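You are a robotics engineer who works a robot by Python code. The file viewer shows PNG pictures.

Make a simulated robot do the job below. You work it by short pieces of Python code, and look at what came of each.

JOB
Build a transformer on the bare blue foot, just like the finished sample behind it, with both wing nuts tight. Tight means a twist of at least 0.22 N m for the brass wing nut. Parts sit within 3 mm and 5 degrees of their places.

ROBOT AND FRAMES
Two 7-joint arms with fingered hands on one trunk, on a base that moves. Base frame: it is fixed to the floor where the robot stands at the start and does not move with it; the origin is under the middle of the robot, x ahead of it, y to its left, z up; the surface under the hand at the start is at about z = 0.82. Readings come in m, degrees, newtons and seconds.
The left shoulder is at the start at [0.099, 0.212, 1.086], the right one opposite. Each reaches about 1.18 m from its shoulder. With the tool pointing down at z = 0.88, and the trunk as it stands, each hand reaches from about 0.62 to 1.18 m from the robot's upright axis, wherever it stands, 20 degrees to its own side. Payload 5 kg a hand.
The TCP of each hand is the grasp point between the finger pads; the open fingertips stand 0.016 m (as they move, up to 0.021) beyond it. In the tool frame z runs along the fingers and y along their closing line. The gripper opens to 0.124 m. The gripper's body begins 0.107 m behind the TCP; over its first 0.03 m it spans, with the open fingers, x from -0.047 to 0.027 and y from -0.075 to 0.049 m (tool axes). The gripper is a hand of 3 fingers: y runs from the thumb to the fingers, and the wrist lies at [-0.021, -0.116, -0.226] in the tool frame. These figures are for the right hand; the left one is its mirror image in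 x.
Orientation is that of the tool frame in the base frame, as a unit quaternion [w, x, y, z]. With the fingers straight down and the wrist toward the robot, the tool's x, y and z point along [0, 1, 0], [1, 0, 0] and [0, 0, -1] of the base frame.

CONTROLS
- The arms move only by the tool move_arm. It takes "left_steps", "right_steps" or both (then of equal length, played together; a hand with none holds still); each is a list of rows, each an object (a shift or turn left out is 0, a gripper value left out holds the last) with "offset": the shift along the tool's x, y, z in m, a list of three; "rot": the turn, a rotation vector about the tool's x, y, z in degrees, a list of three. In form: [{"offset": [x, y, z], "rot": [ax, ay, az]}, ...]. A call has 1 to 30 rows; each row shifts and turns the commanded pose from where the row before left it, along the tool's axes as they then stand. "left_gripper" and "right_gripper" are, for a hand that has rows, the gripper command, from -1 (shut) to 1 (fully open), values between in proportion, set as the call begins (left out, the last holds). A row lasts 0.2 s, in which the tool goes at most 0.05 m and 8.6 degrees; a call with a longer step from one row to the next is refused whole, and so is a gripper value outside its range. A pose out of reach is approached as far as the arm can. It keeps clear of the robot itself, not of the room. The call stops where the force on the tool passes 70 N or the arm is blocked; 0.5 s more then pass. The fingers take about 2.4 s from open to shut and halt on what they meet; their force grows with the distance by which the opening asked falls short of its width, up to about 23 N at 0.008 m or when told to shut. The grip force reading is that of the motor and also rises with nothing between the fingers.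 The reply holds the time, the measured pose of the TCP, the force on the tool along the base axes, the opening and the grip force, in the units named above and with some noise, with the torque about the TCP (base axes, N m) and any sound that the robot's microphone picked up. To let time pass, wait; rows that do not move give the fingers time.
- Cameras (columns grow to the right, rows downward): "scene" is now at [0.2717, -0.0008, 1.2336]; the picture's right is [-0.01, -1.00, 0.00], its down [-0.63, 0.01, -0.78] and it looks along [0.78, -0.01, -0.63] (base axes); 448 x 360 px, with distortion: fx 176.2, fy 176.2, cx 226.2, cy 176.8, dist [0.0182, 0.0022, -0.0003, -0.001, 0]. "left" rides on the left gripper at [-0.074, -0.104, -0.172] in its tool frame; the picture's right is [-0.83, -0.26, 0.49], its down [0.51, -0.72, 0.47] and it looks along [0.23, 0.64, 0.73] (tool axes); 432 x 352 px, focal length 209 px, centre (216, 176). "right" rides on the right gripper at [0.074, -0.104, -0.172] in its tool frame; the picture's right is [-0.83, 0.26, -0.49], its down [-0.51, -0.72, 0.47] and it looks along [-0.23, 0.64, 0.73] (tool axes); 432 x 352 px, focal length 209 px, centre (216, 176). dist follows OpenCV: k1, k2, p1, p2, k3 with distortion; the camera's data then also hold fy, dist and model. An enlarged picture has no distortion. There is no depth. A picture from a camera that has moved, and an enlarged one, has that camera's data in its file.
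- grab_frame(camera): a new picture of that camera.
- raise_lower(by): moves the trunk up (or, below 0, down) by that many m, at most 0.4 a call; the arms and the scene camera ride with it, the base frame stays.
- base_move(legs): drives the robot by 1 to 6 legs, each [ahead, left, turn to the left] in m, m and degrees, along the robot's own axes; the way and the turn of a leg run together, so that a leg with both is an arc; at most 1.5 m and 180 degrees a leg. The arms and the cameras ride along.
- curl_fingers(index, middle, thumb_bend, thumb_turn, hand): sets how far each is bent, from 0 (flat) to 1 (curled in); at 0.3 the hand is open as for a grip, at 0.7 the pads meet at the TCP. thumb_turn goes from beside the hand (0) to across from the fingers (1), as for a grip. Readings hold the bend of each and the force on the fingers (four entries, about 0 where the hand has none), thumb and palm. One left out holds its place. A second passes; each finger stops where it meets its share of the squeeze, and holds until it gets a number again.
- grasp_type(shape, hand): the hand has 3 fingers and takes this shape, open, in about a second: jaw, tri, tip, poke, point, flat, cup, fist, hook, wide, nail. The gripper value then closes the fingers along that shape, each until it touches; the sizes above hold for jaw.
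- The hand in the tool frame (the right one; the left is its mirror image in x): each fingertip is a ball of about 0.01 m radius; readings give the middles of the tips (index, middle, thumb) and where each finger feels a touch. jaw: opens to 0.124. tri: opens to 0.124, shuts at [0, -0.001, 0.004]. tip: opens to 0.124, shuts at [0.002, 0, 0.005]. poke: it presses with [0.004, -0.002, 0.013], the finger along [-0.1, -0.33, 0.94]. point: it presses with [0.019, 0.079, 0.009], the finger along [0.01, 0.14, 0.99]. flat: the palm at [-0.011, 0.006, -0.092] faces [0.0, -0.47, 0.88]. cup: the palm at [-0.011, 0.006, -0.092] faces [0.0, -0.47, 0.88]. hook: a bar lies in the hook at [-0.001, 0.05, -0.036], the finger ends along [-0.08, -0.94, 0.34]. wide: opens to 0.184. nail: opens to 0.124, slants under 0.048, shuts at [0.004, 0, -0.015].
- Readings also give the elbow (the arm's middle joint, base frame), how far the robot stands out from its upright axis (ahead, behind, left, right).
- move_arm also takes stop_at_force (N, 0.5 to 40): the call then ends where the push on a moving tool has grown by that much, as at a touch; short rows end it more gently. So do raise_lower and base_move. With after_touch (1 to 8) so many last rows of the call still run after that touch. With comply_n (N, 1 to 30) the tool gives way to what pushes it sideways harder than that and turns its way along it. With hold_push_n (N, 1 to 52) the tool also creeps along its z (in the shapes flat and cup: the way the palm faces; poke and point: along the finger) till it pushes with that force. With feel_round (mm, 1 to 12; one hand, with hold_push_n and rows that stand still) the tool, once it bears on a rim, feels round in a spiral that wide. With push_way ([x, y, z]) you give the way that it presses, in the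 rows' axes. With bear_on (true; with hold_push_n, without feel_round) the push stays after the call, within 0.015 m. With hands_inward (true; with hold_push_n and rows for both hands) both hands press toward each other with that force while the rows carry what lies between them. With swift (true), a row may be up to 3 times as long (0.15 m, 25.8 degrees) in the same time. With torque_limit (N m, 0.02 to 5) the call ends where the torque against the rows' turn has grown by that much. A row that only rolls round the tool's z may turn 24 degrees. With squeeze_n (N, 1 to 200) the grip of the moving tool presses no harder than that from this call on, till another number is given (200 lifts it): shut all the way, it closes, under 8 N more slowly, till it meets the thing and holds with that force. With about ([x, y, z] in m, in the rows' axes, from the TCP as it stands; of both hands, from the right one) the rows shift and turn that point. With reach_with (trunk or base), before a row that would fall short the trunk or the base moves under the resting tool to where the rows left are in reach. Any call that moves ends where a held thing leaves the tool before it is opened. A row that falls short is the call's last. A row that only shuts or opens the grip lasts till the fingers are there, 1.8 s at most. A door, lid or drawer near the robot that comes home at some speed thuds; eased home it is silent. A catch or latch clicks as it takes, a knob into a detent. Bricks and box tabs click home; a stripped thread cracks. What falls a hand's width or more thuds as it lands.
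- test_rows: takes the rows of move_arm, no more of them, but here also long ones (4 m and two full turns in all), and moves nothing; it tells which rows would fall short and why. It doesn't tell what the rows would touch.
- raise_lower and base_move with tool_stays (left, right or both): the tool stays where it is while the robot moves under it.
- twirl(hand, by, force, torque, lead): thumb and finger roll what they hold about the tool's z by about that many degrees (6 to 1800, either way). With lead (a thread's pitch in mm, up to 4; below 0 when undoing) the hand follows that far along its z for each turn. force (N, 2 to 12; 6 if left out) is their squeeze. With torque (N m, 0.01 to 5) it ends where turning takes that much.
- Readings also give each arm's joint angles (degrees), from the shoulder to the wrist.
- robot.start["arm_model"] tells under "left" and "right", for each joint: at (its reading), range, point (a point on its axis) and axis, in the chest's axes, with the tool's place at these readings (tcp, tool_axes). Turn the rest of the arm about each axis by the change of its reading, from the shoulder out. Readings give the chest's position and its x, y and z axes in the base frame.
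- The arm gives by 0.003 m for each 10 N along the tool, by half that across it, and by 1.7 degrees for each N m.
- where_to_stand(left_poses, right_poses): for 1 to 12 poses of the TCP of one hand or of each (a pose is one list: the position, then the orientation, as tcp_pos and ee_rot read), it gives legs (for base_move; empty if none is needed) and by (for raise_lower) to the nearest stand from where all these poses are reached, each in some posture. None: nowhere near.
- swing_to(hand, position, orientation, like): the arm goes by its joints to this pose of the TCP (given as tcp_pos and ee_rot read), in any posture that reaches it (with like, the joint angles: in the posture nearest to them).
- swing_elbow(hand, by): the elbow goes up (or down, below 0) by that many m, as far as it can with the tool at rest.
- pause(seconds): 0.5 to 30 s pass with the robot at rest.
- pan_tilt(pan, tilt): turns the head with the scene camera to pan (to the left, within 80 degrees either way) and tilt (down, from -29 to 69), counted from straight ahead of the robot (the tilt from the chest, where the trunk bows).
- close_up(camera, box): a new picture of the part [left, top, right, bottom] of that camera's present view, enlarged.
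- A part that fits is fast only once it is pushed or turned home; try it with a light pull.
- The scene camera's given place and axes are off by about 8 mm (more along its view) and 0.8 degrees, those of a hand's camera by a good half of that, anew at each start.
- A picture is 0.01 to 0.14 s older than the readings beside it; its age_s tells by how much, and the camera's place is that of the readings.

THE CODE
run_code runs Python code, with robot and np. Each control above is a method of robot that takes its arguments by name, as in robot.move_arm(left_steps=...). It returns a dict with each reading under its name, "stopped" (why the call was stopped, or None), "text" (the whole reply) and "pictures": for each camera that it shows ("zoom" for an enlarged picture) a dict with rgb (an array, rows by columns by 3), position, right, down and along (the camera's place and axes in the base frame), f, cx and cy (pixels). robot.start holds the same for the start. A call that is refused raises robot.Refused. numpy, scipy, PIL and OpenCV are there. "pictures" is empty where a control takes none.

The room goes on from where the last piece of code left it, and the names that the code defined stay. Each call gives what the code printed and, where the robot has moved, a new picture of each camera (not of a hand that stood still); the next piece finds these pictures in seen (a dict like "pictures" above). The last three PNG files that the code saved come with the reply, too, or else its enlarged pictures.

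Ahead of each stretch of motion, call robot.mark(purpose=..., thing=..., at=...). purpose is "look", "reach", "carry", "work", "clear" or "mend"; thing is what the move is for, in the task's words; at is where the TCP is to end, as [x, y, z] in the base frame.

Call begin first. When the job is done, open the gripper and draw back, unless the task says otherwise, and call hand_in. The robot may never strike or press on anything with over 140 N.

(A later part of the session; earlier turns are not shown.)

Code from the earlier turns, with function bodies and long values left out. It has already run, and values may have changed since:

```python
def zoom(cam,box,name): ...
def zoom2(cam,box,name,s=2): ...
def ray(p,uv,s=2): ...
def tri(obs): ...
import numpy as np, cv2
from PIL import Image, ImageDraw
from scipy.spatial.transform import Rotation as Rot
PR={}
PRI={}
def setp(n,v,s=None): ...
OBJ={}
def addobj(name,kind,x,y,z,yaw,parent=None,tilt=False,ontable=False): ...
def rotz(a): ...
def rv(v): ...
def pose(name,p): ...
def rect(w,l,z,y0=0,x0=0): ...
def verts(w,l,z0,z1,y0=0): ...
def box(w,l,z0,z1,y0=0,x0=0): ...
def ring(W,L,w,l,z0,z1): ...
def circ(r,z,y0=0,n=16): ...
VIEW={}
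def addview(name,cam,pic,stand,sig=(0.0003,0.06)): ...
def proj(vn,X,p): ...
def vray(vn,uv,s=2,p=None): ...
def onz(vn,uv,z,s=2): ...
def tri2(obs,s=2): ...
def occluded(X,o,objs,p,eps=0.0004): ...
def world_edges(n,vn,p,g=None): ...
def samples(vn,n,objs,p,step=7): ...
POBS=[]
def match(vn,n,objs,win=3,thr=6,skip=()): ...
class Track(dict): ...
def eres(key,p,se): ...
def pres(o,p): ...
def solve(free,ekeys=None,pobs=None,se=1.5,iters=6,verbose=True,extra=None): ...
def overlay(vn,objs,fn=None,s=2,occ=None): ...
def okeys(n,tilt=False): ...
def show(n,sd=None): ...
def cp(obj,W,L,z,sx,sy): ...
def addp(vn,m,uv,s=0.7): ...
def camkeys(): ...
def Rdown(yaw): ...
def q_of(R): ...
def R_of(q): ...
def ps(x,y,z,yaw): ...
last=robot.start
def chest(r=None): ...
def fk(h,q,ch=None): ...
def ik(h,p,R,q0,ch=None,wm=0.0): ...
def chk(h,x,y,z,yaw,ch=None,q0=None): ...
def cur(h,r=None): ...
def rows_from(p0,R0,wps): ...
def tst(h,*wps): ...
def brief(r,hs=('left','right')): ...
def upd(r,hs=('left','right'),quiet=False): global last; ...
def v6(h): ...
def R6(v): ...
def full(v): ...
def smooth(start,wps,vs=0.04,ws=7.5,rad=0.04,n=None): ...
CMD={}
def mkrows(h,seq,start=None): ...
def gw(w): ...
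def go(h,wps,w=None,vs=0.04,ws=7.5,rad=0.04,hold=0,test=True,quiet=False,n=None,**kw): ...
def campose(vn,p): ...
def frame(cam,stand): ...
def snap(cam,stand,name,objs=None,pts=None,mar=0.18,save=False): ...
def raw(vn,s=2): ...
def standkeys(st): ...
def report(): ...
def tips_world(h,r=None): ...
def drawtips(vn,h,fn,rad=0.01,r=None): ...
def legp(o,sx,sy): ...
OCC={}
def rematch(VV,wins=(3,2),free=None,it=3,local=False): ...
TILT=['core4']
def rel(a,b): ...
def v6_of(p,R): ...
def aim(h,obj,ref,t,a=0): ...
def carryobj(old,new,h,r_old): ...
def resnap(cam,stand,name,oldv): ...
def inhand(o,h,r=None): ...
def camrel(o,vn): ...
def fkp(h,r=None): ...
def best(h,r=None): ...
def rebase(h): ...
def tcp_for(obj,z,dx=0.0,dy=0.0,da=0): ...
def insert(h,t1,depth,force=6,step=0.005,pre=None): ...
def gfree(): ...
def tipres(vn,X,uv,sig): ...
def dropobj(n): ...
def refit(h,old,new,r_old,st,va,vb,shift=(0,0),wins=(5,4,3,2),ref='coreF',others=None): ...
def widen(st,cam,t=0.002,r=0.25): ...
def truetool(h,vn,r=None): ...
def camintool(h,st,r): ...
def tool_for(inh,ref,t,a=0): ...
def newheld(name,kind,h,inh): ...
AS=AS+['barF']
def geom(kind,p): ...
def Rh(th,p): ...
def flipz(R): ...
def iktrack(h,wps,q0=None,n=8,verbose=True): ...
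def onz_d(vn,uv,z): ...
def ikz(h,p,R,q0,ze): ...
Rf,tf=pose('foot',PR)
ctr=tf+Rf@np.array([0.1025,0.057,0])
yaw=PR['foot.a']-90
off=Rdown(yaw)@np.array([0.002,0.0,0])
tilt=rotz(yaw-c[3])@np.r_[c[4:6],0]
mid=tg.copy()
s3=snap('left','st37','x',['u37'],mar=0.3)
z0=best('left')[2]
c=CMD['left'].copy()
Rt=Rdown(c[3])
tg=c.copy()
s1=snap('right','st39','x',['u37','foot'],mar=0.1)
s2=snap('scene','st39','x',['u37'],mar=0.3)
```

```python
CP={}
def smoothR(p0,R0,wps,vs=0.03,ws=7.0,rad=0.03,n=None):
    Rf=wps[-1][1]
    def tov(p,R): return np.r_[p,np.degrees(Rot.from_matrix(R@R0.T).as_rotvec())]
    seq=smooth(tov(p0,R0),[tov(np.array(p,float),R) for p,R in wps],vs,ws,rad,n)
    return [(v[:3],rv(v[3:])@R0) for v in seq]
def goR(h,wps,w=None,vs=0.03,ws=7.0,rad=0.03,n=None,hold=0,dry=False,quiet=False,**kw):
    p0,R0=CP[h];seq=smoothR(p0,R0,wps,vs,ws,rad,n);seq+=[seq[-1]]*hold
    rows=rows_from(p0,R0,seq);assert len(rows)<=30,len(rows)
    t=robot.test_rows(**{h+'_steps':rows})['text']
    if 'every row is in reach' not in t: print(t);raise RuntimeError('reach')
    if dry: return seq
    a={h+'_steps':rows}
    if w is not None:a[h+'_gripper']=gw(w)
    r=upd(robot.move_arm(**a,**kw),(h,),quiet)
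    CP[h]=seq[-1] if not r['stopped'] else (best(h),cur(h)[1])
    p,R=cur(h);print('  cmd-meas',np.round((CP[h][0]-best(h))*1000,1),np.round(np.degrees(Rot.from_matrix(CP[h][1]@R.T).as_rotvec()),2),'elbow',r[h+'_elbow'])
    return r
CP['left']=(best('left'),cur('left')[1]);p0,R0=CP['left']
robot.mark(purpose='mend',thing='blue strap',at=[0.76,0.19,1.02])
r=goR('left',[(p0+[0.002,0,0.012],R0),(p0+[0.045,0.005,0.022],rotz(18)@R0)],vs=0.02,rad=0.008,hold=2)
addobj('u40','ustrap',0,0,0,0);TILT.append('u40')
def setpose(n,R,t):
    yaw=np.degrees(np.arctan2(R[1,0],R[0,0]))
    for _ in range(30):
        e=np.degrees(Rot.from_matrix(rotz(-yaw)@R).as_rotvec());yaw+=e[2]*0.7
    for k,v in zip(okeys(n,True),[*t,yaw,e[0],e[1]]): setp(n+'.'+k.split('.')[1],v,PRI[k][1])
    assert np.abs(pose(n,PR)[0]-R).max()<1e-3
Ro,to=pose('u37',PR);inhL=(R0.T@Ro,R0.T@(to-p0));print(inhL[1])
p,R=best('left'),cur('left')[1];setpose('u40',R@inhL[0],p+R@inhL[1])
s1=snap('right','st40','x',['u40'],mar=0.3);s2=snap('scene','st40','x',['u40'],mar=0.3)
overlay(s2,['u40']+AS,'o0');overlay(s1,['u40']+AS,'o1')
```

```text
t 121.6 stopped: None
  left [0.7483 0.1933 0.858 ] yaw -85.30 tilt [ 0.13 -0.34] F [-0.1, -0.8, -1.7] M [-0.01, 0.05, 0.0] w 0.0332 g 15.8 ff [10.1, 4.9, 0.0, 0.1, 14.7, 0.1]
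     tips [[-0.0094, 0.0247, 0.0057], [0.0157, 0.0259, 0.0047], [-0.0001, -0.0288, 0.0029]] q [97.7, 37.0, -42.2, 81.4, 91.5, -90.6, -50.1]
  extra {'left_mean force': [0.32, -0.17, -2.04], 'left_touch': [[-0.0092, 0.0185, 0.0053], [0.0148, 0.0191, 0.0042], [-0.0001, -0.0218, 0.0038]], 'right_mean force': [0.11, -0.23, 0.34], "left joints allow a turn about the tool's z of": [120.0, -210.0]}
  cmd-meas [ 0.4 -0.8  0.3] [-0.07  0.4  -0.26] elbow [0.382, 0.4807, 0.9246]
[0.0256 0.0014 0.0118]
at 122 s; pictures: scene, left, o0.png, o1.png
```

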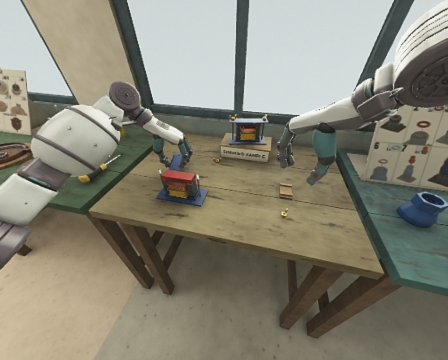

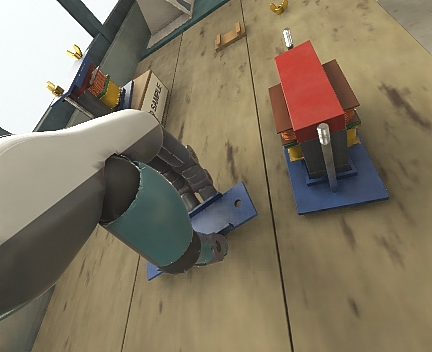

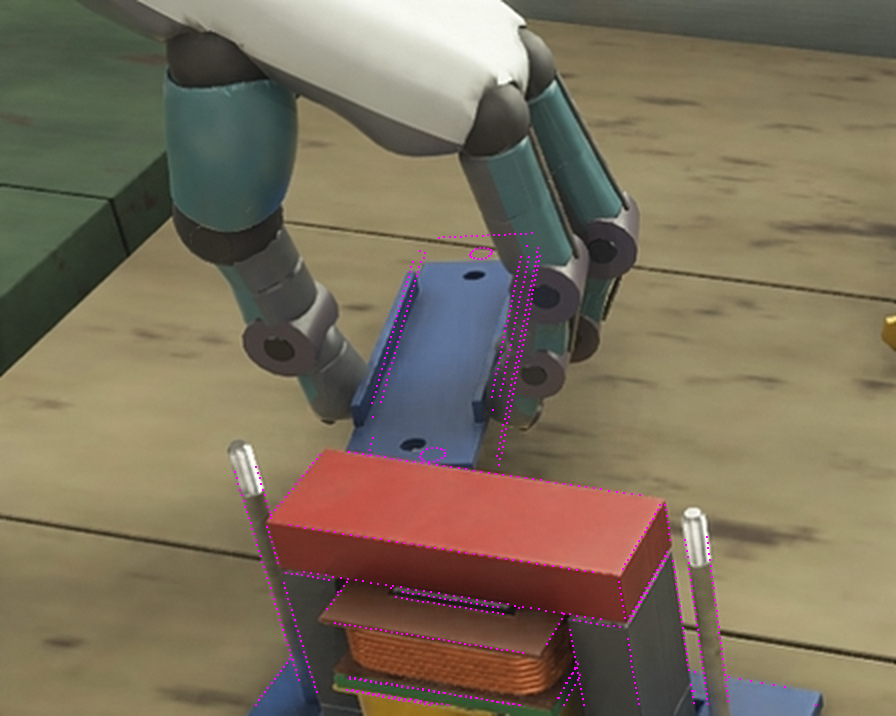

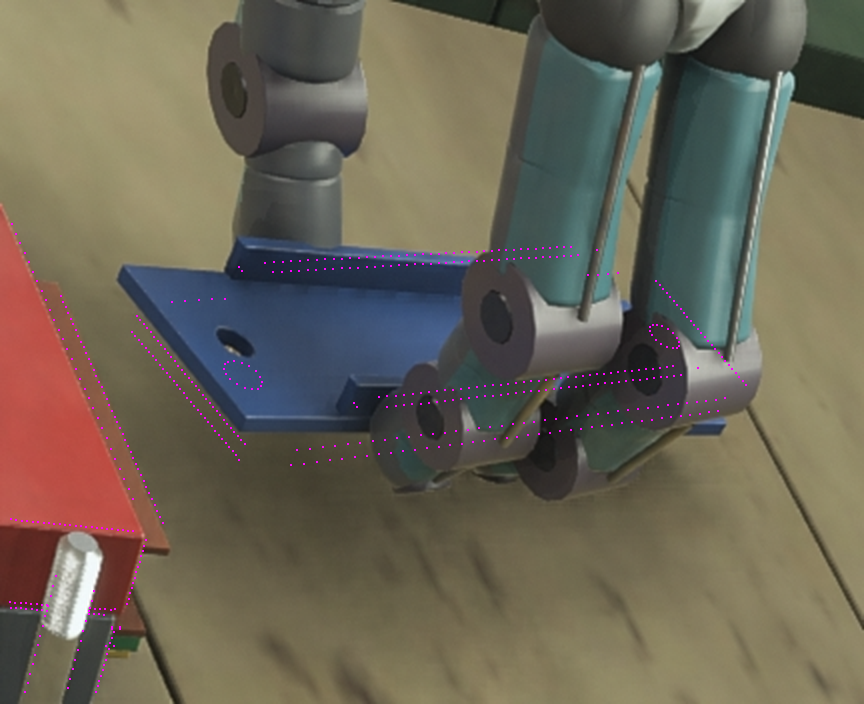

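```python
R40=last
s3=snap('left','st40','x',['u40'],mar=0.2)
hp=lambda o,s:(o,lambda p:(0,s*p['sy'],p['pt']))
addp(s2,hp('u40',1),(474,274),1);addp(s2,hp('u40',-1),(413,444),1);addp(s2,cp('u40','pw','pl',['pt'],-1,1),(421,263),1)
addp(s1,hp('u40',-1),(235,340),1);addp(s1,cp('u40','pw','pl',['pt'],-1,-1),(122,265),1);addp(s1,cp('u40','pw','pl',['pt'],1,-1),(244,417),1);addp(s1,cp('u40','pw','pl',['pt'],1,1),(725,422),1)
f1=snap('right','st40','foot',AS,mar=0.1);OCC[f1]=AS;widen('st40','right',0.002,0.15)
rematch({f1:AS},(6,4,3),free=standkeys('st40'),local=True)
sd=solve(okeys('u40',True),ekeys=[],pobs=[o for o in POBS if o[0] in(s1,s2)],iters=10);show('u40',sd)
p,R=best('left'),cur('left')[1];Ro,to=pose('u40',PR);print(R.T@(to-p)*1000,np.degrees(Rot.from_matrix((R.T@Ro)@inhL[0].T).as_rotvec()))
overlay(s3,['u40'],'o1')
r=upd(robot.pause(seconds=2),('left',))
s4=resnap('left','st41','x',s3);s5=resnap('right','st41','x',s1)
A_=np.concatenate([VIEW[s3]['pic']['rgb'],VIEW[s4]['pic']['rgb']],1);B_=np.concatenate([VIEW[s1]['pic']['rgb'],VIEW[s5]['pic']['rgb']],1)
Image.fromarray(np.concatenate([A_,B_],0)).resize((1296,1056),Image.LANCZOS).save('o0.png')
```

```text
edge med px 0.49785337259414786 n 435
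edge med px 0.37378230609535407 n 433
edge med px 0.3374301382533336 n 428
pt rms 0.5819179947949925
u40 [0.7742 0.1988 0.8436] yaw -85.70 up [ 7.63 -0.13] [0.85, 0.68, 0.71, 0.24, 0.21, 0.74]
[26.042  -3.883  14.5621] [ 0.6749 -5.7216  0.6136]
t 123.6 stopped: None
  left [0.7482 0.1934 0.8579] yaw -85.41 tilt [ 0.12 -0.22] F [0.5, 0.3, -2.7] M [-0.02, 0.05, 0.01] w 0.0325 g 16.7 ff [10.7, 4.7, 0.1, 0.1, 15.4, 0.0]
     tips [[-0.0094, 0.0247, 0.0057], [0.0157, 0.0259, 0.0047], [-0.0015, -0.0293, 0.0036]] q [97.7, 37.1, -42.2, 81.5, 91.5, -90.6, -50.2]
  extra {'left_mean force': [0.09, -0.01, -2.2], 'left_touch': [[-0.0089, 0.0191, 0.0045], [0.0145, 0.0178, 0.004], [-0.0013, -0.0207, 0.0038]], 'right_mean force': [0.05, 0.2, 0.3]}
at 124 s; pictures: scene, o1.png, o0.png
```

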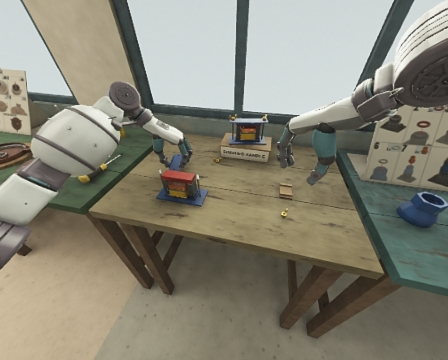

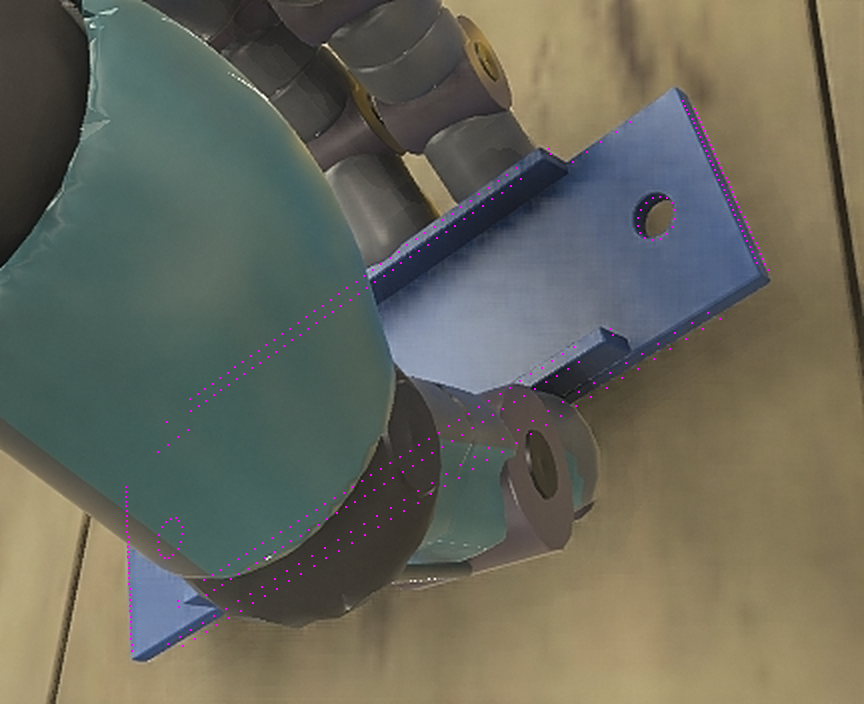

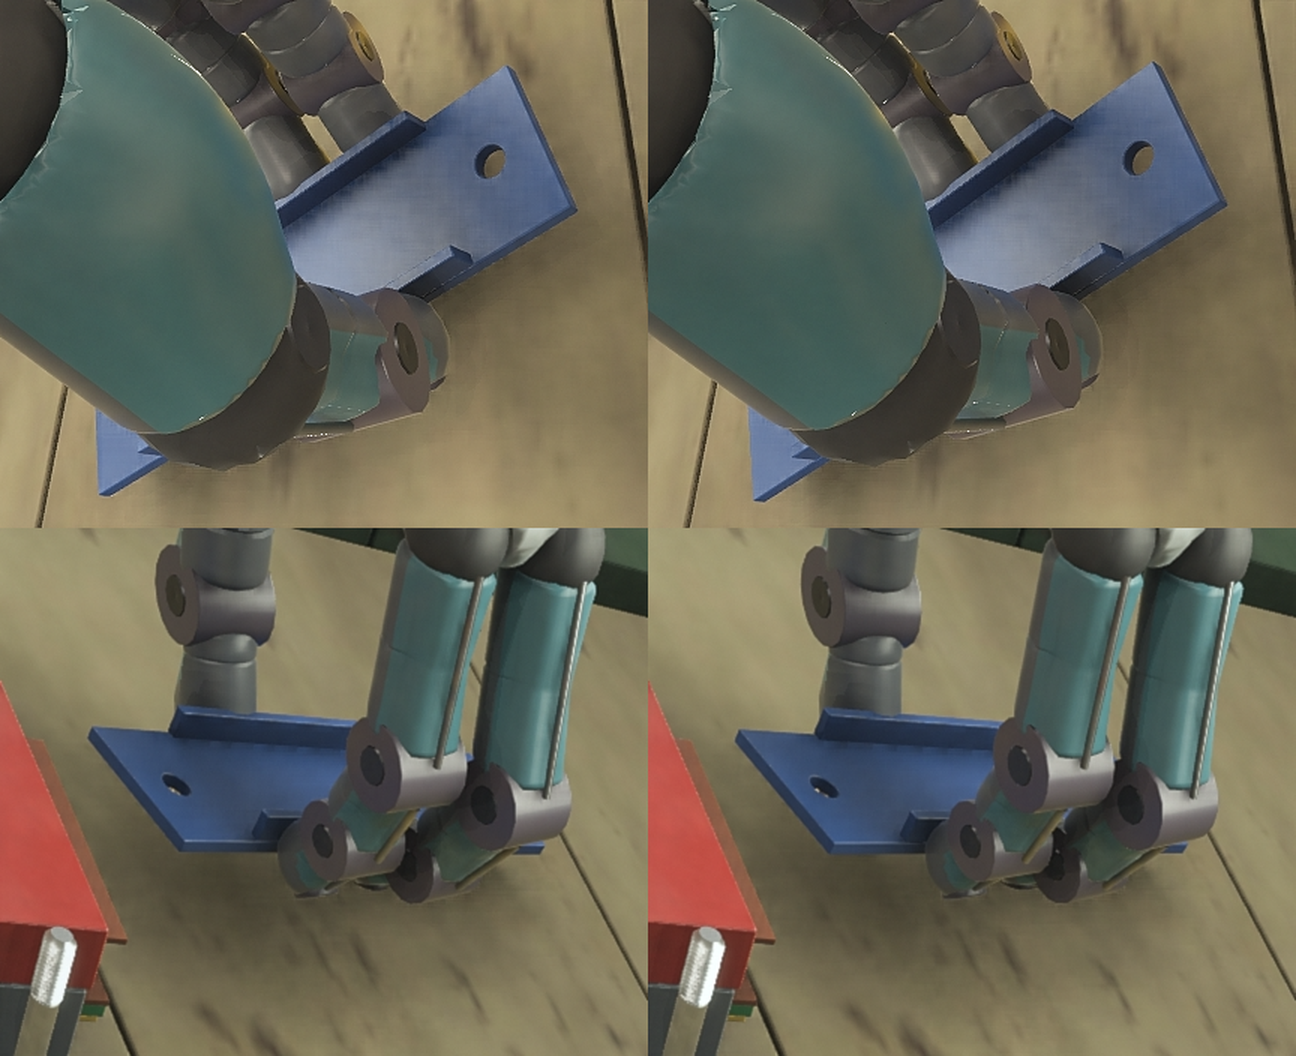

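```python
inhL=(R.T@Ro,R.T@(to-p))
p0,R0=CP['left'];Rg=Rh(-90,0);Pg=np.array([0.76,0.19,1.02])
rvv=Rot.from_matrix(Rg@R0.T).as_rotvec()
wps=[(p0+[0.008,0.008,0.075],Rot.from_rotvec(rvv*0.3).as_matrix()@R0),(Pg,Rg)]
seq=goR('left',wps,vs=0.025,ws=7.5,rad=0.03,dry=True)
q=np.array(last['left_joint angles'])
for p_,R_ in seq:
    q,e,pts=ik('left',p_,R_,q)
    far=p_+R_@(inhL[1]+inhL[0]@np.array([0,0.075,0]));print(np.round(p_,3),'far end',np.round(far,3),'wrist',np.round(pts[5],2),'elbow',np.round(pts[3],2),np.round(q).astype(int))
```

```text
[0.749 0.193 0.864] far end [0.848 0.205 0.836] wrist [0.77 0.32 1.08] elbow [0.38 0.5  0.95] [102  40 -50  80  99 -86 -49]
[0.751 0.194 0.874] far end [0.847 0.21  0.841] wrist [0.77 0.33 1.09] elbow [0.38 0.51 0.97] [105  41 -54  79 104 -83 -48]
[0.752 0.195 0.89 ] far end [0.845 0.215 0.848] wrist [0.78 0.35 1.09] elbow [0.38 0.51 0.98] [106  42 -55  77 109 -82 -44]
[0.754 0.197 0.905] far end [0.842 0.22  0.856] wrist [0.78 0.37 1.09] elbow [0.38 0.52 0.98] [106  43 -55  75 113 -81 -40]
[0.756 0.199 0.921] far end [0.838 0.223 0.863] wrist [0.78 0.39 1.09] elbow [0.37 0.52 0.98] [105  43 -52  74 116 -80 -36]
[0.757 0.199 0.933] far end [0.833 0.225 0.868] wrist [0.78 0.4  1.09] elbow [0.37 0.52 0.97] [103  43 -49  73 118 -80 -31]
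[0.757 0.199 0.943] far end [0.826 0.225 0.87 ] wrist [0.78 0.41 1.08] elbow [0.37 0.52 0.95] [100  42 -45  73 118 -79 -26]
[0.758 0.198 0.95 ] far end [0.819 0.222 0.871] wrist [0.77 0.42 1.07] elbow [0.36 0.52 0.93] [ 97  42 -40  74 118 -77 -20]
[0.758 0.197 0.958] far end [0.812 0.219 0.873] wrist [0.76 0.43 1.06] elbow [0.35 0.51 0.91] [ 94  41 -35  75 118 -75 -14]
[0.758 0.196 0.966] far end [0.805 0.215 0.876] wrist [0.75 0.44 1.05] elbow [0.34 0.51 0.89] [ 90  41 -30  77 117 -73  -8]
[0.758 0.195 0.974] far end [0.797 0.21  0.879] wrist [0.74 0.44 1.04] elbow [0.33 0.51 0.87] [ 87  40 -26  79 116 -71  -2]
[0.759 0.194 0.981] far end [0.789 0.204 0.883] wrist [0.73 0.44 1.03] elbow [0.32 0.5  0.86] [ 83  39 -22  82 114 -68   5]
[0.759 0.194 0.989] far end [0.782 0.198 0.888] wrist [0.71 0.44 1.02] elbow [0.31 0.5  0.84] [ 80  38 -19  84 113 -64  12]
[0.759 0.193 0.997] far end [0.775 0.19  0.895] wrist [0.7  0.44 1.01] elbow [0.3  0.5  0.82] [ 77  38 -16  87 111 -60  19]
[0.759 0.192 1.005] far end [0.768 0.183 0.902] wrist [0.68 0.43 1.01] elbow [0.29 0.5  0.81] [ 75  38 -14  91 108 -56  27]
[0.76  0.191 1.012] far end [0.762 0.174 0.91 ] wrist [0.66 0.43 1.  ] elbow [0.27 0.5  0.8 ] [ 72  38 -13  94 106 -51  36]
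[0.76  0.19  1.017] far end [0.758 0.168 0.916] wrist [0.65 0.42 1.  ] elbow [0.27 0.5  0.8 ] [ 71  38 -13  96 103 -48  42]
[0.76 0.19 1.02] far end [0.756 0.165 0.92 ] wrist [0.64 0.42 1.  ] elbow [0.26 0.5  0.79] [ 70  38 -12  98 102 -46  45]
at 124 s; pictures: scene
```

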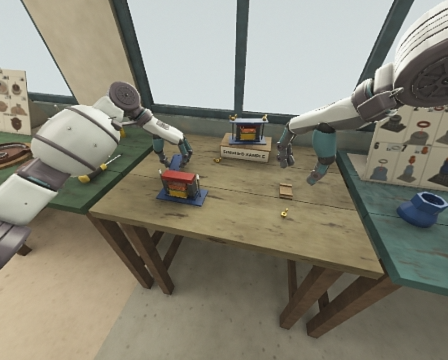

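```python
r=goR('left',wps,w=0,vs=0.025,ws=7.5,rad=0.03,squeeze_n=200,hold=1);R42=last
p,R=best('left'),cur('left')[1];addobj('u42','ustrap',0,0,0,0);TILT.append('u42')
# upright poses: give this instance a parent frame turned like the hand
OBJ['hand42']=dict(kind='none',parent=None,ontable=False)
FIX={}
_pose=pose
def pose(name,p):
    if name in FIX: return FIX[name]
    return _pose(name,p)
FIX['hand42']=(R@inhL[0],p+R@inhL[1]);OBJ['u42']['parent']='hand42'
s2=snap('scene','st42','x',['u42'],mar=0.3);s3=snap('left','st42','x',['u42'],mar=0.2)
overlay(s2,['u42'],'o0');overlay(s3,['u42'],'o1')
```

```text
t 127.7 stopped: None
  left [0.7586 0.1905 1.0185] yaw 0.23 tilt [  0.23 -57.3 ] F [-0.2, 0.0, -2.6] M [0.04, 0.0, 0.0] w 0.0321 g 23.2 ff [13.7, 8.7, 0.0, 0.0, 22.6, 0.0]
     tips [[-0.0074, 0.0246, 0.0046], [0.0157, 0.0258, 0.0048], [0.0011, -0.0295, 0.0024]] q [73.0, 46.7, -22.9, 97.8, 112.2, -37.0, 40.7]
  extra {'left_touch': [[-0.008, 0.0189, 0.005], [0.0161, 0.0191, 0.0052], [0.0009, -0.0207, 0.0035]], "left joints allow a turn about the tool's z of": [140.0, -160.0]}
  cmd-meas [ 1.3 -0.2  1.6] [-0.11  0.57 -0.23] elbow [0.2511, 0.5493, 0.8385]
at 128 s; pictures: scene, left, o0.png, o1.png
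```

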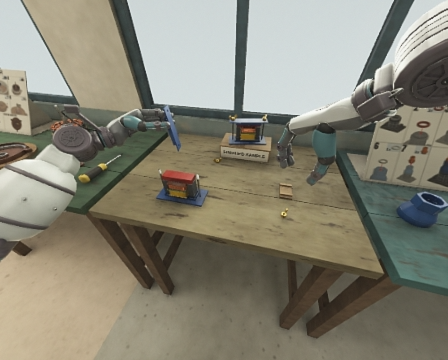

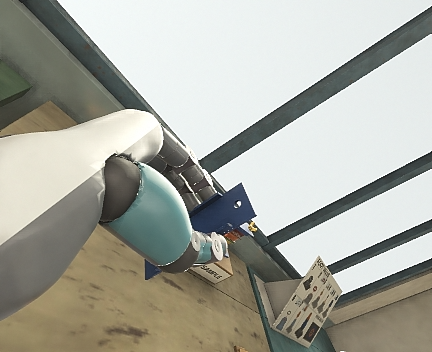

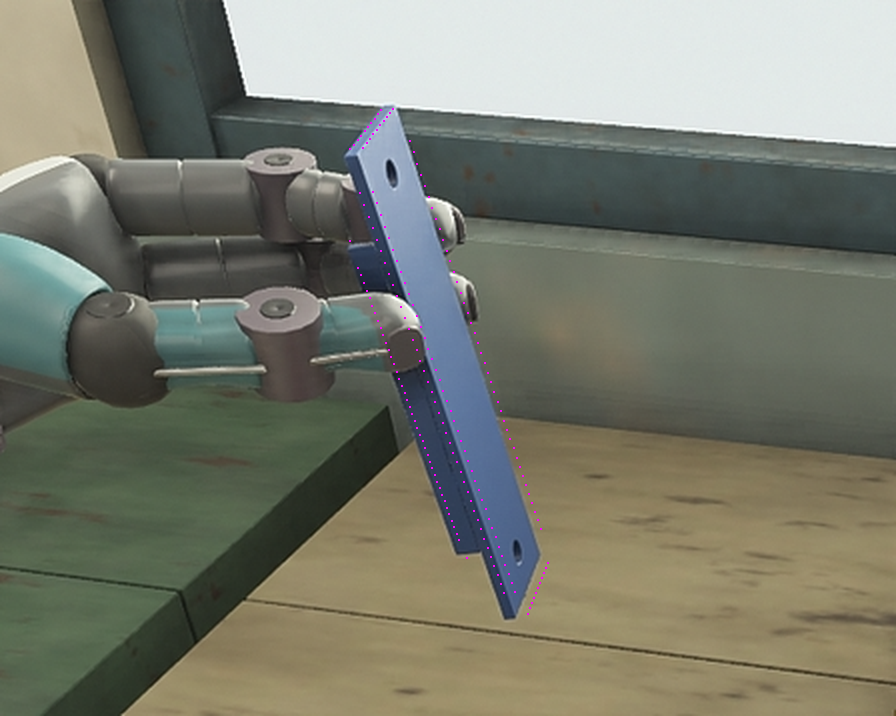

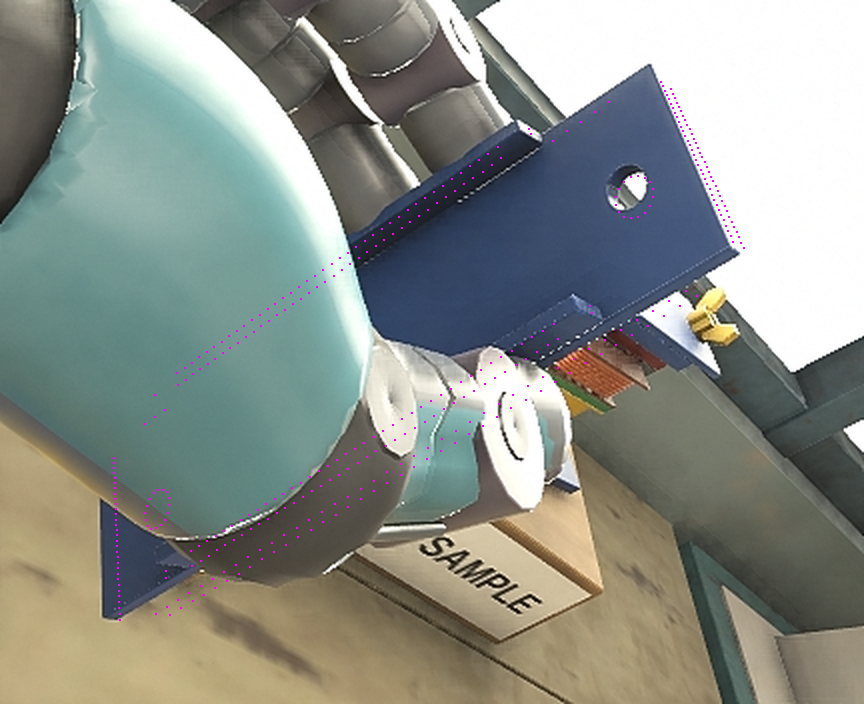

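```python
h0=lambda o,s:(o,lambda p:(0,s*p['sy'],0))
for m,uv in ((cp('u42','pw','pl',[],-1,-1),(357,156)),(cp('u42','pw','pl',[],1,-1),(398,106)),(cp('u42','pw','pl',[],-1,1),(513,618)),(cp('u42','pw','pl',[],1,1),(540,553)),(h0('u42',-1),(392,172)),(h0('u42',1),(517,552))): addp(s2,m,uv,1)
for m,uv in ((cp('u42','pw','pl',['pt'],1,-1),(651,64)),(cp('u42','pw','pl',['pt'],-1,-1),(733,247)),(hp('u42',-1),(628,187)),(cp('u42','pw','pl',['pt'],-1,1),(104,616))): addp(s3,m,uv,1.5)
widen('st42','left',0.0015,0.2)
sd=solve(okeys('u42',True)+standkeys('st42'),ekeys=[],pobs=[o for o in POBS if o[0] in(s2,s3)],iters=10)
Ru,tu=pose('u42',PR);print(tu,Ru,{k:round(v*1000,2) for k,v in sd.items() if k[:3]=='u42'});print('left tips in strap frame',(tips_world('left')-tu)@Ru*1000)
overlay(s2,['u42'],'o0');overlay(s3,['u42'],'o1')
# receiver: tool z along strap +z (from the flat side), tool y along strap +x
def recv(Ru,tu,back=0.0):
    R=np.array([np.cross(Ru[:,0],Ru[:,2]),Ru[:,0],Ru[:,2]]).T
    return tu+Ru@np.array([0,0.0215,0.0058-0.005-back]),R
Pr,Rr=recv(Ru,tu);Pp,_=recv(Ru,tu,0.07);print(Pr,Pp,Rr)
for ze in (1.05,1.1,1.15,1.2):
    q,e,m,pts=ikz('right',Pp,Rr,[136,27,-113,96,-48,-23,-122],ze);q2,e2,m2,pts2=ikz('right',Pr,Rr,q,ze);print(ze,np.round(q).astype(int),round(e,1),round(m),np.round(pts[3],2),np.round(pts[5],2),'|',np.round(q2).astype(int),round(e2,1))
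```

```text
pt rms 0.4559214940436171
[0.7584 0.1782 0.9912] [[ 0.9991  0.0266  0.0329]
 [-0.0298 -0.1094  0.9936]
 [ 0.03   -0.9936 -0.1085]] {'u42.x': np.float64(1.36), 'u42.y': np.float64(1.04), 'u42.z': np.float64(1.09), 'u42.a': np.float64(270.42), 'u42.rx': np.float64(211.76), 'u42.ry': np.float64(781.48)}
left tips in strap frame [[ 25.5643 -34.9196   4.7694]
 [ 26.3065 -11.9248   7.173 ]
 [-28.7388 -27.5953   5.9628]]
[0.759  0.1766 0.9697] [0.7567 0.1071 0.9773] [[-0.0266  0.9991  0.0329]
 [ 0.1094 -0.0298  0.9936]
 [ 0.9936  0.03   -0.1085]]
1.05 [ 121   40  -97  103  -27  -14 -163] 0.0 9 [ 0.41 -0.49  1.05] [ 0.63 -0.12  0.98] | [ 122   32  -98  100  -24  -18 -165] 0.0
1.1 [ 129   39 -108  103  -42  -18 -141] 0.0 31 [ 0.42 -0.48  1.1 ] [ 0.63 -0.12  0.98] | [ 129   31 -109  100  -35  -22 -147] 0.0
1.15 [ 137   36 -119  103  -51  -23 -127] 0.0 28 [ 0.42 -0.47  1.15] [ 0.63 -0.12  0.98] | [ 136   28 -118  100  -42  -27 -133] 0.0
1.2 [ 144   32 -129  103  -55  -29 -116] 0.0 18 [ 0.43 -0.44  1.2 ] [ 0.63 -0.12  0.98] | [ 143   24 -128  100  -46  -32 -121] 0.0
at 128 s; pictures: o0.png, o1.png
```

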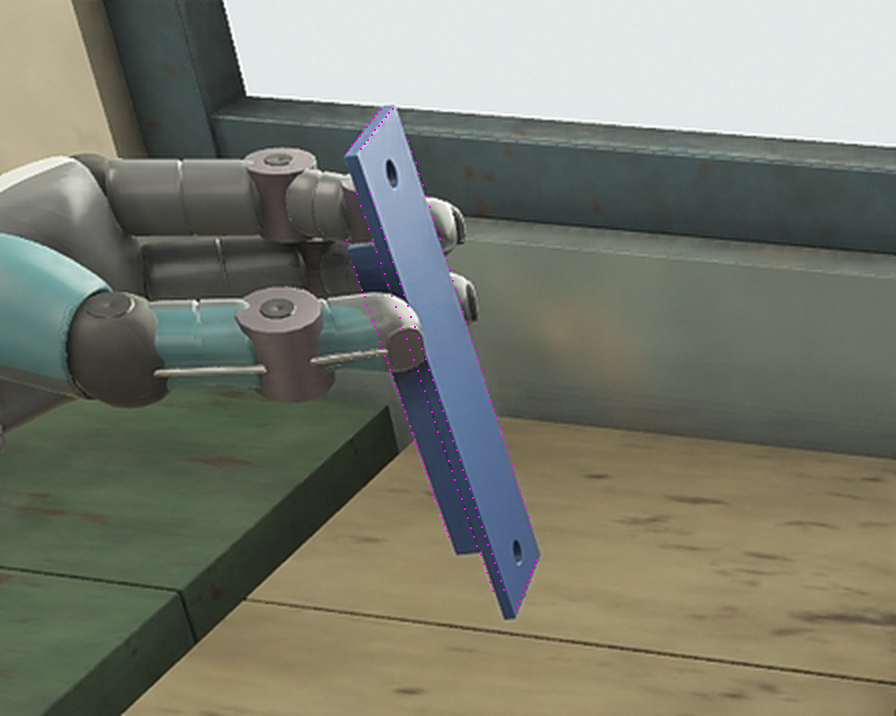

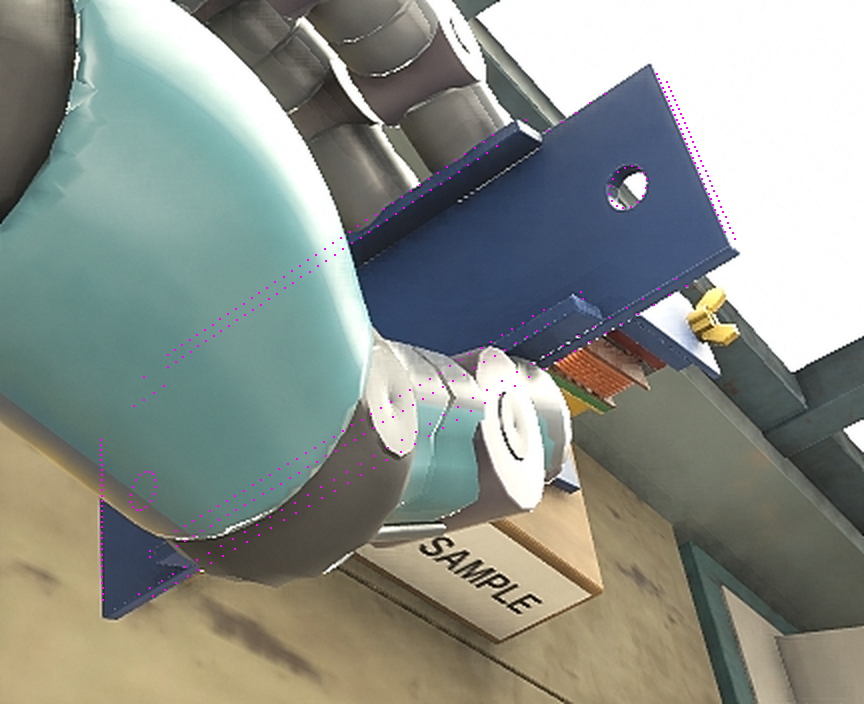

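```python
def recv(Ru,tu,back=0.0):
    R=np.array([np.cross(Ru[:,0],Ru[:,2]),Ru[:,0],Ru[:,2]]).T
    return tu+Ru@np.array([0,0.0195,0.0062-0.005-back]),R
Pr,Rr=recv(Ru,tu);Pp,_=recv(Ru,tu,0.06)
qp,e,m,pts=ikz('right',Pp,Rr,[136,27,-113,96,-48,-23,-122],1.16)
def jpath(h,qa,qb,n=8,extra=()):
    for k in range(n+1):
        q=np.array(qa)+(np.array(qb)-np.array(qa))*k/n;R,t,pts=fk(h,q)
        print('tcp',np.round(t,3),'z',np.round(R[:,2],2),'knuckle',np.round(t+R@[0,0.07,-0.05],2),'wrist',np.round(pts[5],2),'elbow',np.round(pts[3],2),*[np.round(t+R@np.array(e),2) for e in extra])
jpath('right',last['right_joint angles'],qp)
print('back')
qd,e,m,pts=ikz('right',np.array([0.68,0.09,0.99]),Rdown(-13.3),[145,10,-98,104,-108,92,-73],1.22);print(np.round(qd),e)
qa,*_=ikz('right',Pr+[0,-0.02,0.04],Rr,qp,1.16)
jpath('right',qa,qd,extra=[(0.095,0,0.005),(-0.056,0,0.005)])
```

```text
tcp [ 0.527 -0.168  0.993] z [-0.01 -0.01 -1.  ] knuckle [ 0.59 -0.13  1.04] wrist [ 0.44 -0.24  1.22] elbow [ 0.24 -0.63  1.17]
tcp [ 0.537 -0.105  0.983] z [-0.1   0.18 -0.98] knuckle [ 0.6  -0.08  1.03] wrist [ 0.47 -0.23  1.2 ] elbow [ 0.27 -0.62  1.17]
tcp [ 0.548 -0.048  0.98 ] z [-0.19  0.37 -0.91] knuckle [ 0.62 -0.03  1.03] wrist [ 0.5  -0.21  1.17] elbow [ 0.29 -0.6   1.17]
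tcp [0.566 0.003 0.982] z [-0.26  0.54 -0.8 ] knuckle [0.64 0.01 1.03] wrist [ 0.53 -0.19  1.14] elbow [ 0.32 -0.58  1.17]
tcp [0.591 0.046 0.986] z [-0.29  0.68 -0.67] knuckle [0.67 0.04 1.03] wrist [ 0.56 -0.17  1.11] elbow [ 0.35 -0.56  1.17]
tcp [0.624 0.079 0.99 ] z [-0.27  0.81 -0.52] knuckle [0.7  0.06 1.02] wrist [ 0.58 -0.15  1.08] elbow [ 0.37 -0.53  1.17]
tcp [0.665 0.102 0.99 ] z [-0.21  0.9  -0.37] knuckle [0.74 0.07 1.01] wrist [ 0.6  -0.14  1.05] elbow [ 0.39 -0.51  1.17]
tcp [0.71  0.115 0.986] z [-0.1   0.97 -0.23] knuckle [0.78 0.08 1.  ] wrist [ 0.62 -0.12  1.01] elbow [ 0.41 -0.48  1.17]
tcp [0.757 0.118 0.978] z [ 0.03  0.99 -0.11] knuckle [0.83 0.07 0.99] wrist [ 0.63 -0.11  0.98] elbow [ 0.43 -0.45  1.16]
back
[ 143.   20.  -94.  102. -111.   92.  -85.] 7.274974017917222e-12
tcp [0.759 0.157 1.012] z [ 0.03  0.99 -0.11] knuckle [0.83 0.11 1.02] wrist [ 0.64 -0.07  1.01] elbow [ 0.44 -0.43  1.16] [0.76 0.17 1.11] [0.76 0.16 0.96]
tcp [0.702 0.2   1.006] z [-0.2   0.96 -0.22] knuckle [0.78 0.17 1.02] wrist [ 0.63 -0.04  1.04] elbow [ 0.45 -0.42  1.17] [0.7  0.23 1.1 ] [0.7  0.19 0.95]
tcp [0.653 0.222 0.989] z [-0.36  0.86 -0.36] knuckle [0.74 0.2  1.  ] wrist [ 0.63 -0.02  1.06] elbow [ 0.45 -0.41  1.17] [0.65 0.26 1.08] [0.65 0.2  0.94]
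tcp [0.62  0.224 0.967] z [-0.45  0.72 -0.52] knuckle [0.7  0.22 0.98] wrist [0.62 0.   1.09] elbow [ 0.45 -0.4   1.18] [0.61 0.28 1.04] [0.62 0.2  0.92]
tcp [0.605 0.211 0.945] z [-0.47  0.57 -0.67] knuckle [0.69 0.21 0.96] wrist [0.61 0.02 1.12] elbow [ 0.46 -0.39  1.19] [0.59 0.28 1.01] [0.61 0.17 0.9 ]
tcp [0.609 0.188 0.932] z [-0.42  0.41 -0.81] knuckle [0.69 0.19 0.95] wrist [0.6  0.04 1.14] elbow [ 0.46 -0.37  1.2 ] [0.6  0.27 0.98] [0.61 0.14 0.9 ]
tcp [0.627 0.158 0.934] z [-0.32  0.26 -0.91] knuckle [0.71 0.15 0.96] wrist [0.59 0.06 1.17] elbow [ 0.46 -0.36  1.21] [0.62 0.25 0.96] [0.63 0.11 0.91]
tcp [0.654 0.124 0.953] z [-0.17  0.13 -0.98] knuckle [0.73 0.12 0.99] wrist [0.58 0.08 1.19] elbow [ 0.47 -0.35  1.21] [0.66 0.22 0.96] [0.65 0.07 0.94]
tcp [0.68 0.09 0.99] z [ 0.  0. -1.] knuckle [0.75 0.07 1.04] wrist [0.56 0.1  1.22] elbow [ 0.47 -0.34  1.22] [0.7  0.18 0.98] [0.67 0.04 0.99]
at 128 s; pictures: none, as the robot has not moved
```

```python
Pp2=Pp+[0,-0.02,0.05]
qp,e,m,pts=ikz('right',Pp2,Rr,qp,1.18);jpath('right',last['right_joint angles'],qp,4)
robot.mark(purpose='mend',thing='blue strap',at=Pr.tolist())
r=upd(robot.swing_to(hand='right',position=Pp2.tolist(),orientation=q_of(Rr),like=[float(x) for x in qp]));print(r['right_elbow'],best('right'),Pp2)
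p,R=cur('right');print(np.degrees(Rot.from_matrix(Rr@R.T).as_rotvec()))
```

```text
tcp [ 0.527 -0.168  0.993] z [-0.01 -0.01 -1.  ] knuckle [ 0.59 -0.13  1.04] wrist [ 0.44 -0.24  1.22] elbow [ 0.24 -0.63  1.17]
tcp [ 0.545 -0.054  0.989] z [-0.19  0.36 -0.91] knuckle [ 0.61 -0.03  1.04] wrist [ 0.5  -0.21  1.18] elbow [ 0.29 -0.6   1.18]
tcp [0.586 0.034 1.007] z [-0.28  0.68 -0.68] knuckle [0.66 0.03 1.05] wrist [ 0.55 -0.18  1.14] elbow [ 0.33 -0.57  1.18]
tcp [0.66  0.087 1.025] z [-0.2   0.9  -0.38] knuckle [0.74 0.06 1.05] wrist [ 0.6  -0.15  1.08] elbow [ 0.38 -0.52  1.18]
tcp [0.757 0.098 1.028] z [ 0.03  0.99 -0.11] knuckle [0.83 0.05 1.04] wrist [ 0.63 -0.13  1.03] elbow [ 0.41 -0.48  1.18]
t 130.7 stopped: None
  left [0.7585 0.1905 1.0187] yaw 0.11 tilt [  0.12 -57.3 ] F [0.6, 0.6, -1.4] M [0.05, 0.03, 0.0] w 0.0321 g 23.8 ff [14.1, 7.5, 0.0, 0.0, 21.7, 0.0]
     tips [[-0.0074, 0.0246, 0.0046], [0.0157, 0.0258, 0.0048], [0.0009, -0.0287, 0.0035]] q [73.1, 46.7, -22.8, 97.8, 112.3, -37.1, 40.7]
  right [0.7567 0.0986 1.0274] yaw -1.56 tilt [ 1.76 56.91] F [0.4, 0.0, 0.5] M [0.0, -0.02, -0.02] w 0.0548 g 0.1 ff [0.0, 0.0, 0.0, 0.0, 0.1, 0.0]
     tips [[0.0084, 0.0369, 0.0047], [-0.0154, 0.0371, 0.005], [-0.0011, -0.0376, 0.0031]] q [141.2, 37.8, -117.3, 104.4, -46.0, -19.4, -129.2]
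  extra {'left_touch': [[-0.0078, 0.0192, 0.0047], [0.016, 0.0188, 0.0051], [0.001, -0.021, 0.0042]]}
[0.4116, -0.4788, 1.1772] [0.7572 0.0976 1.0277] [0.757  0.0976 1.0282]
[ 0.2263  0.1409 -0.141 ]
at 131 s; pictures: scene, right
```

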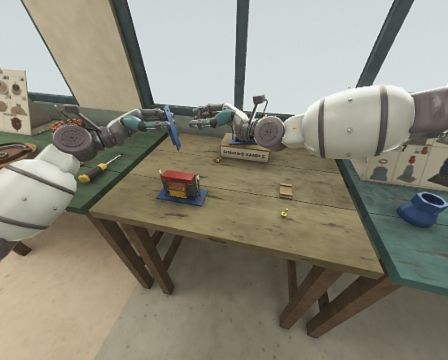

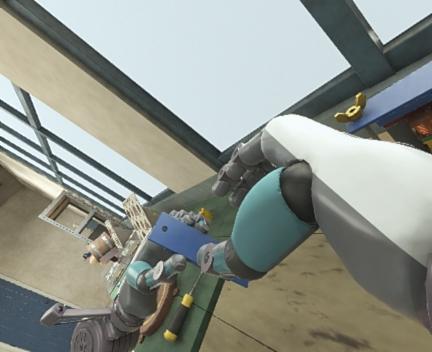

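```python
CP['right']=(best('right'),cur('right')[1])
P1,_=recv(Ru,tu,0.025)
r=goR('right',[(recv(Ru,tu,0.05)[0],Rr),(P1,Rr)],w=0.064,vs=0.025,rad=0.03);R43=last
addobj('u43','ustrap',0,0,0,0,parent='hand42');TILT.append('u43')
for k in ('x','y','z','a','rx','ry'): PR['u43.'+k]=PR['u42.'+k]
pp=np.r_[world_edges('u43',s2,PR).reshape(-1,3),tips_world('right')+0.02,tips_world('right')-0.02]
s2=snap('scene','st43','x',pts=pp,mar=0.2);s3=snap('left','st43','x',pts=pp,mar=0.1);s1=snap('right','st43','x',pts=pp,mar=0.1)
overlay(s2,['u43'],'o0');overlay(s3,['u43'],'o1');overlay(s1,['u43'],'o2')
```

```text
t 132.3 stopped: None
  right [0.7569 0.1523 0.974 ] yaw -1.69 tilt [ 1.85 56.96] F [0.0, -1.2, -0.3] M [0.01, 0.0, 0.01] w 0.0622 g 0.2 ff [0.1, 0.0, 0.0, 0.1, 0.1, 0.1]
     tips [[0.0089, 0.0412, 0.0042], [-0.0148, 0.0418, 0.0051], [-0.0006, -0.0429, 0.0036]] q [136.2, 31.1, -117.8, 101.3, -44.9, -25.3, -131.6]
  extra {'left_touch': [[-0.0084, 0.0186, 0.0054], [0.016, 0.0179, 0.0048], [-0.0005, -0.0209, 0.004]], "right joints allow a turn about the tool's z of": [360.0, -150.0]}
  cmd-meas [0.5 0.5 1.1] [-0.35 -0.07 -0.02] elbow [0.4459, -0.4316, 1.145]
at 132 s; pictures: scene, right, o0.png, o1.png, o2.png
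```

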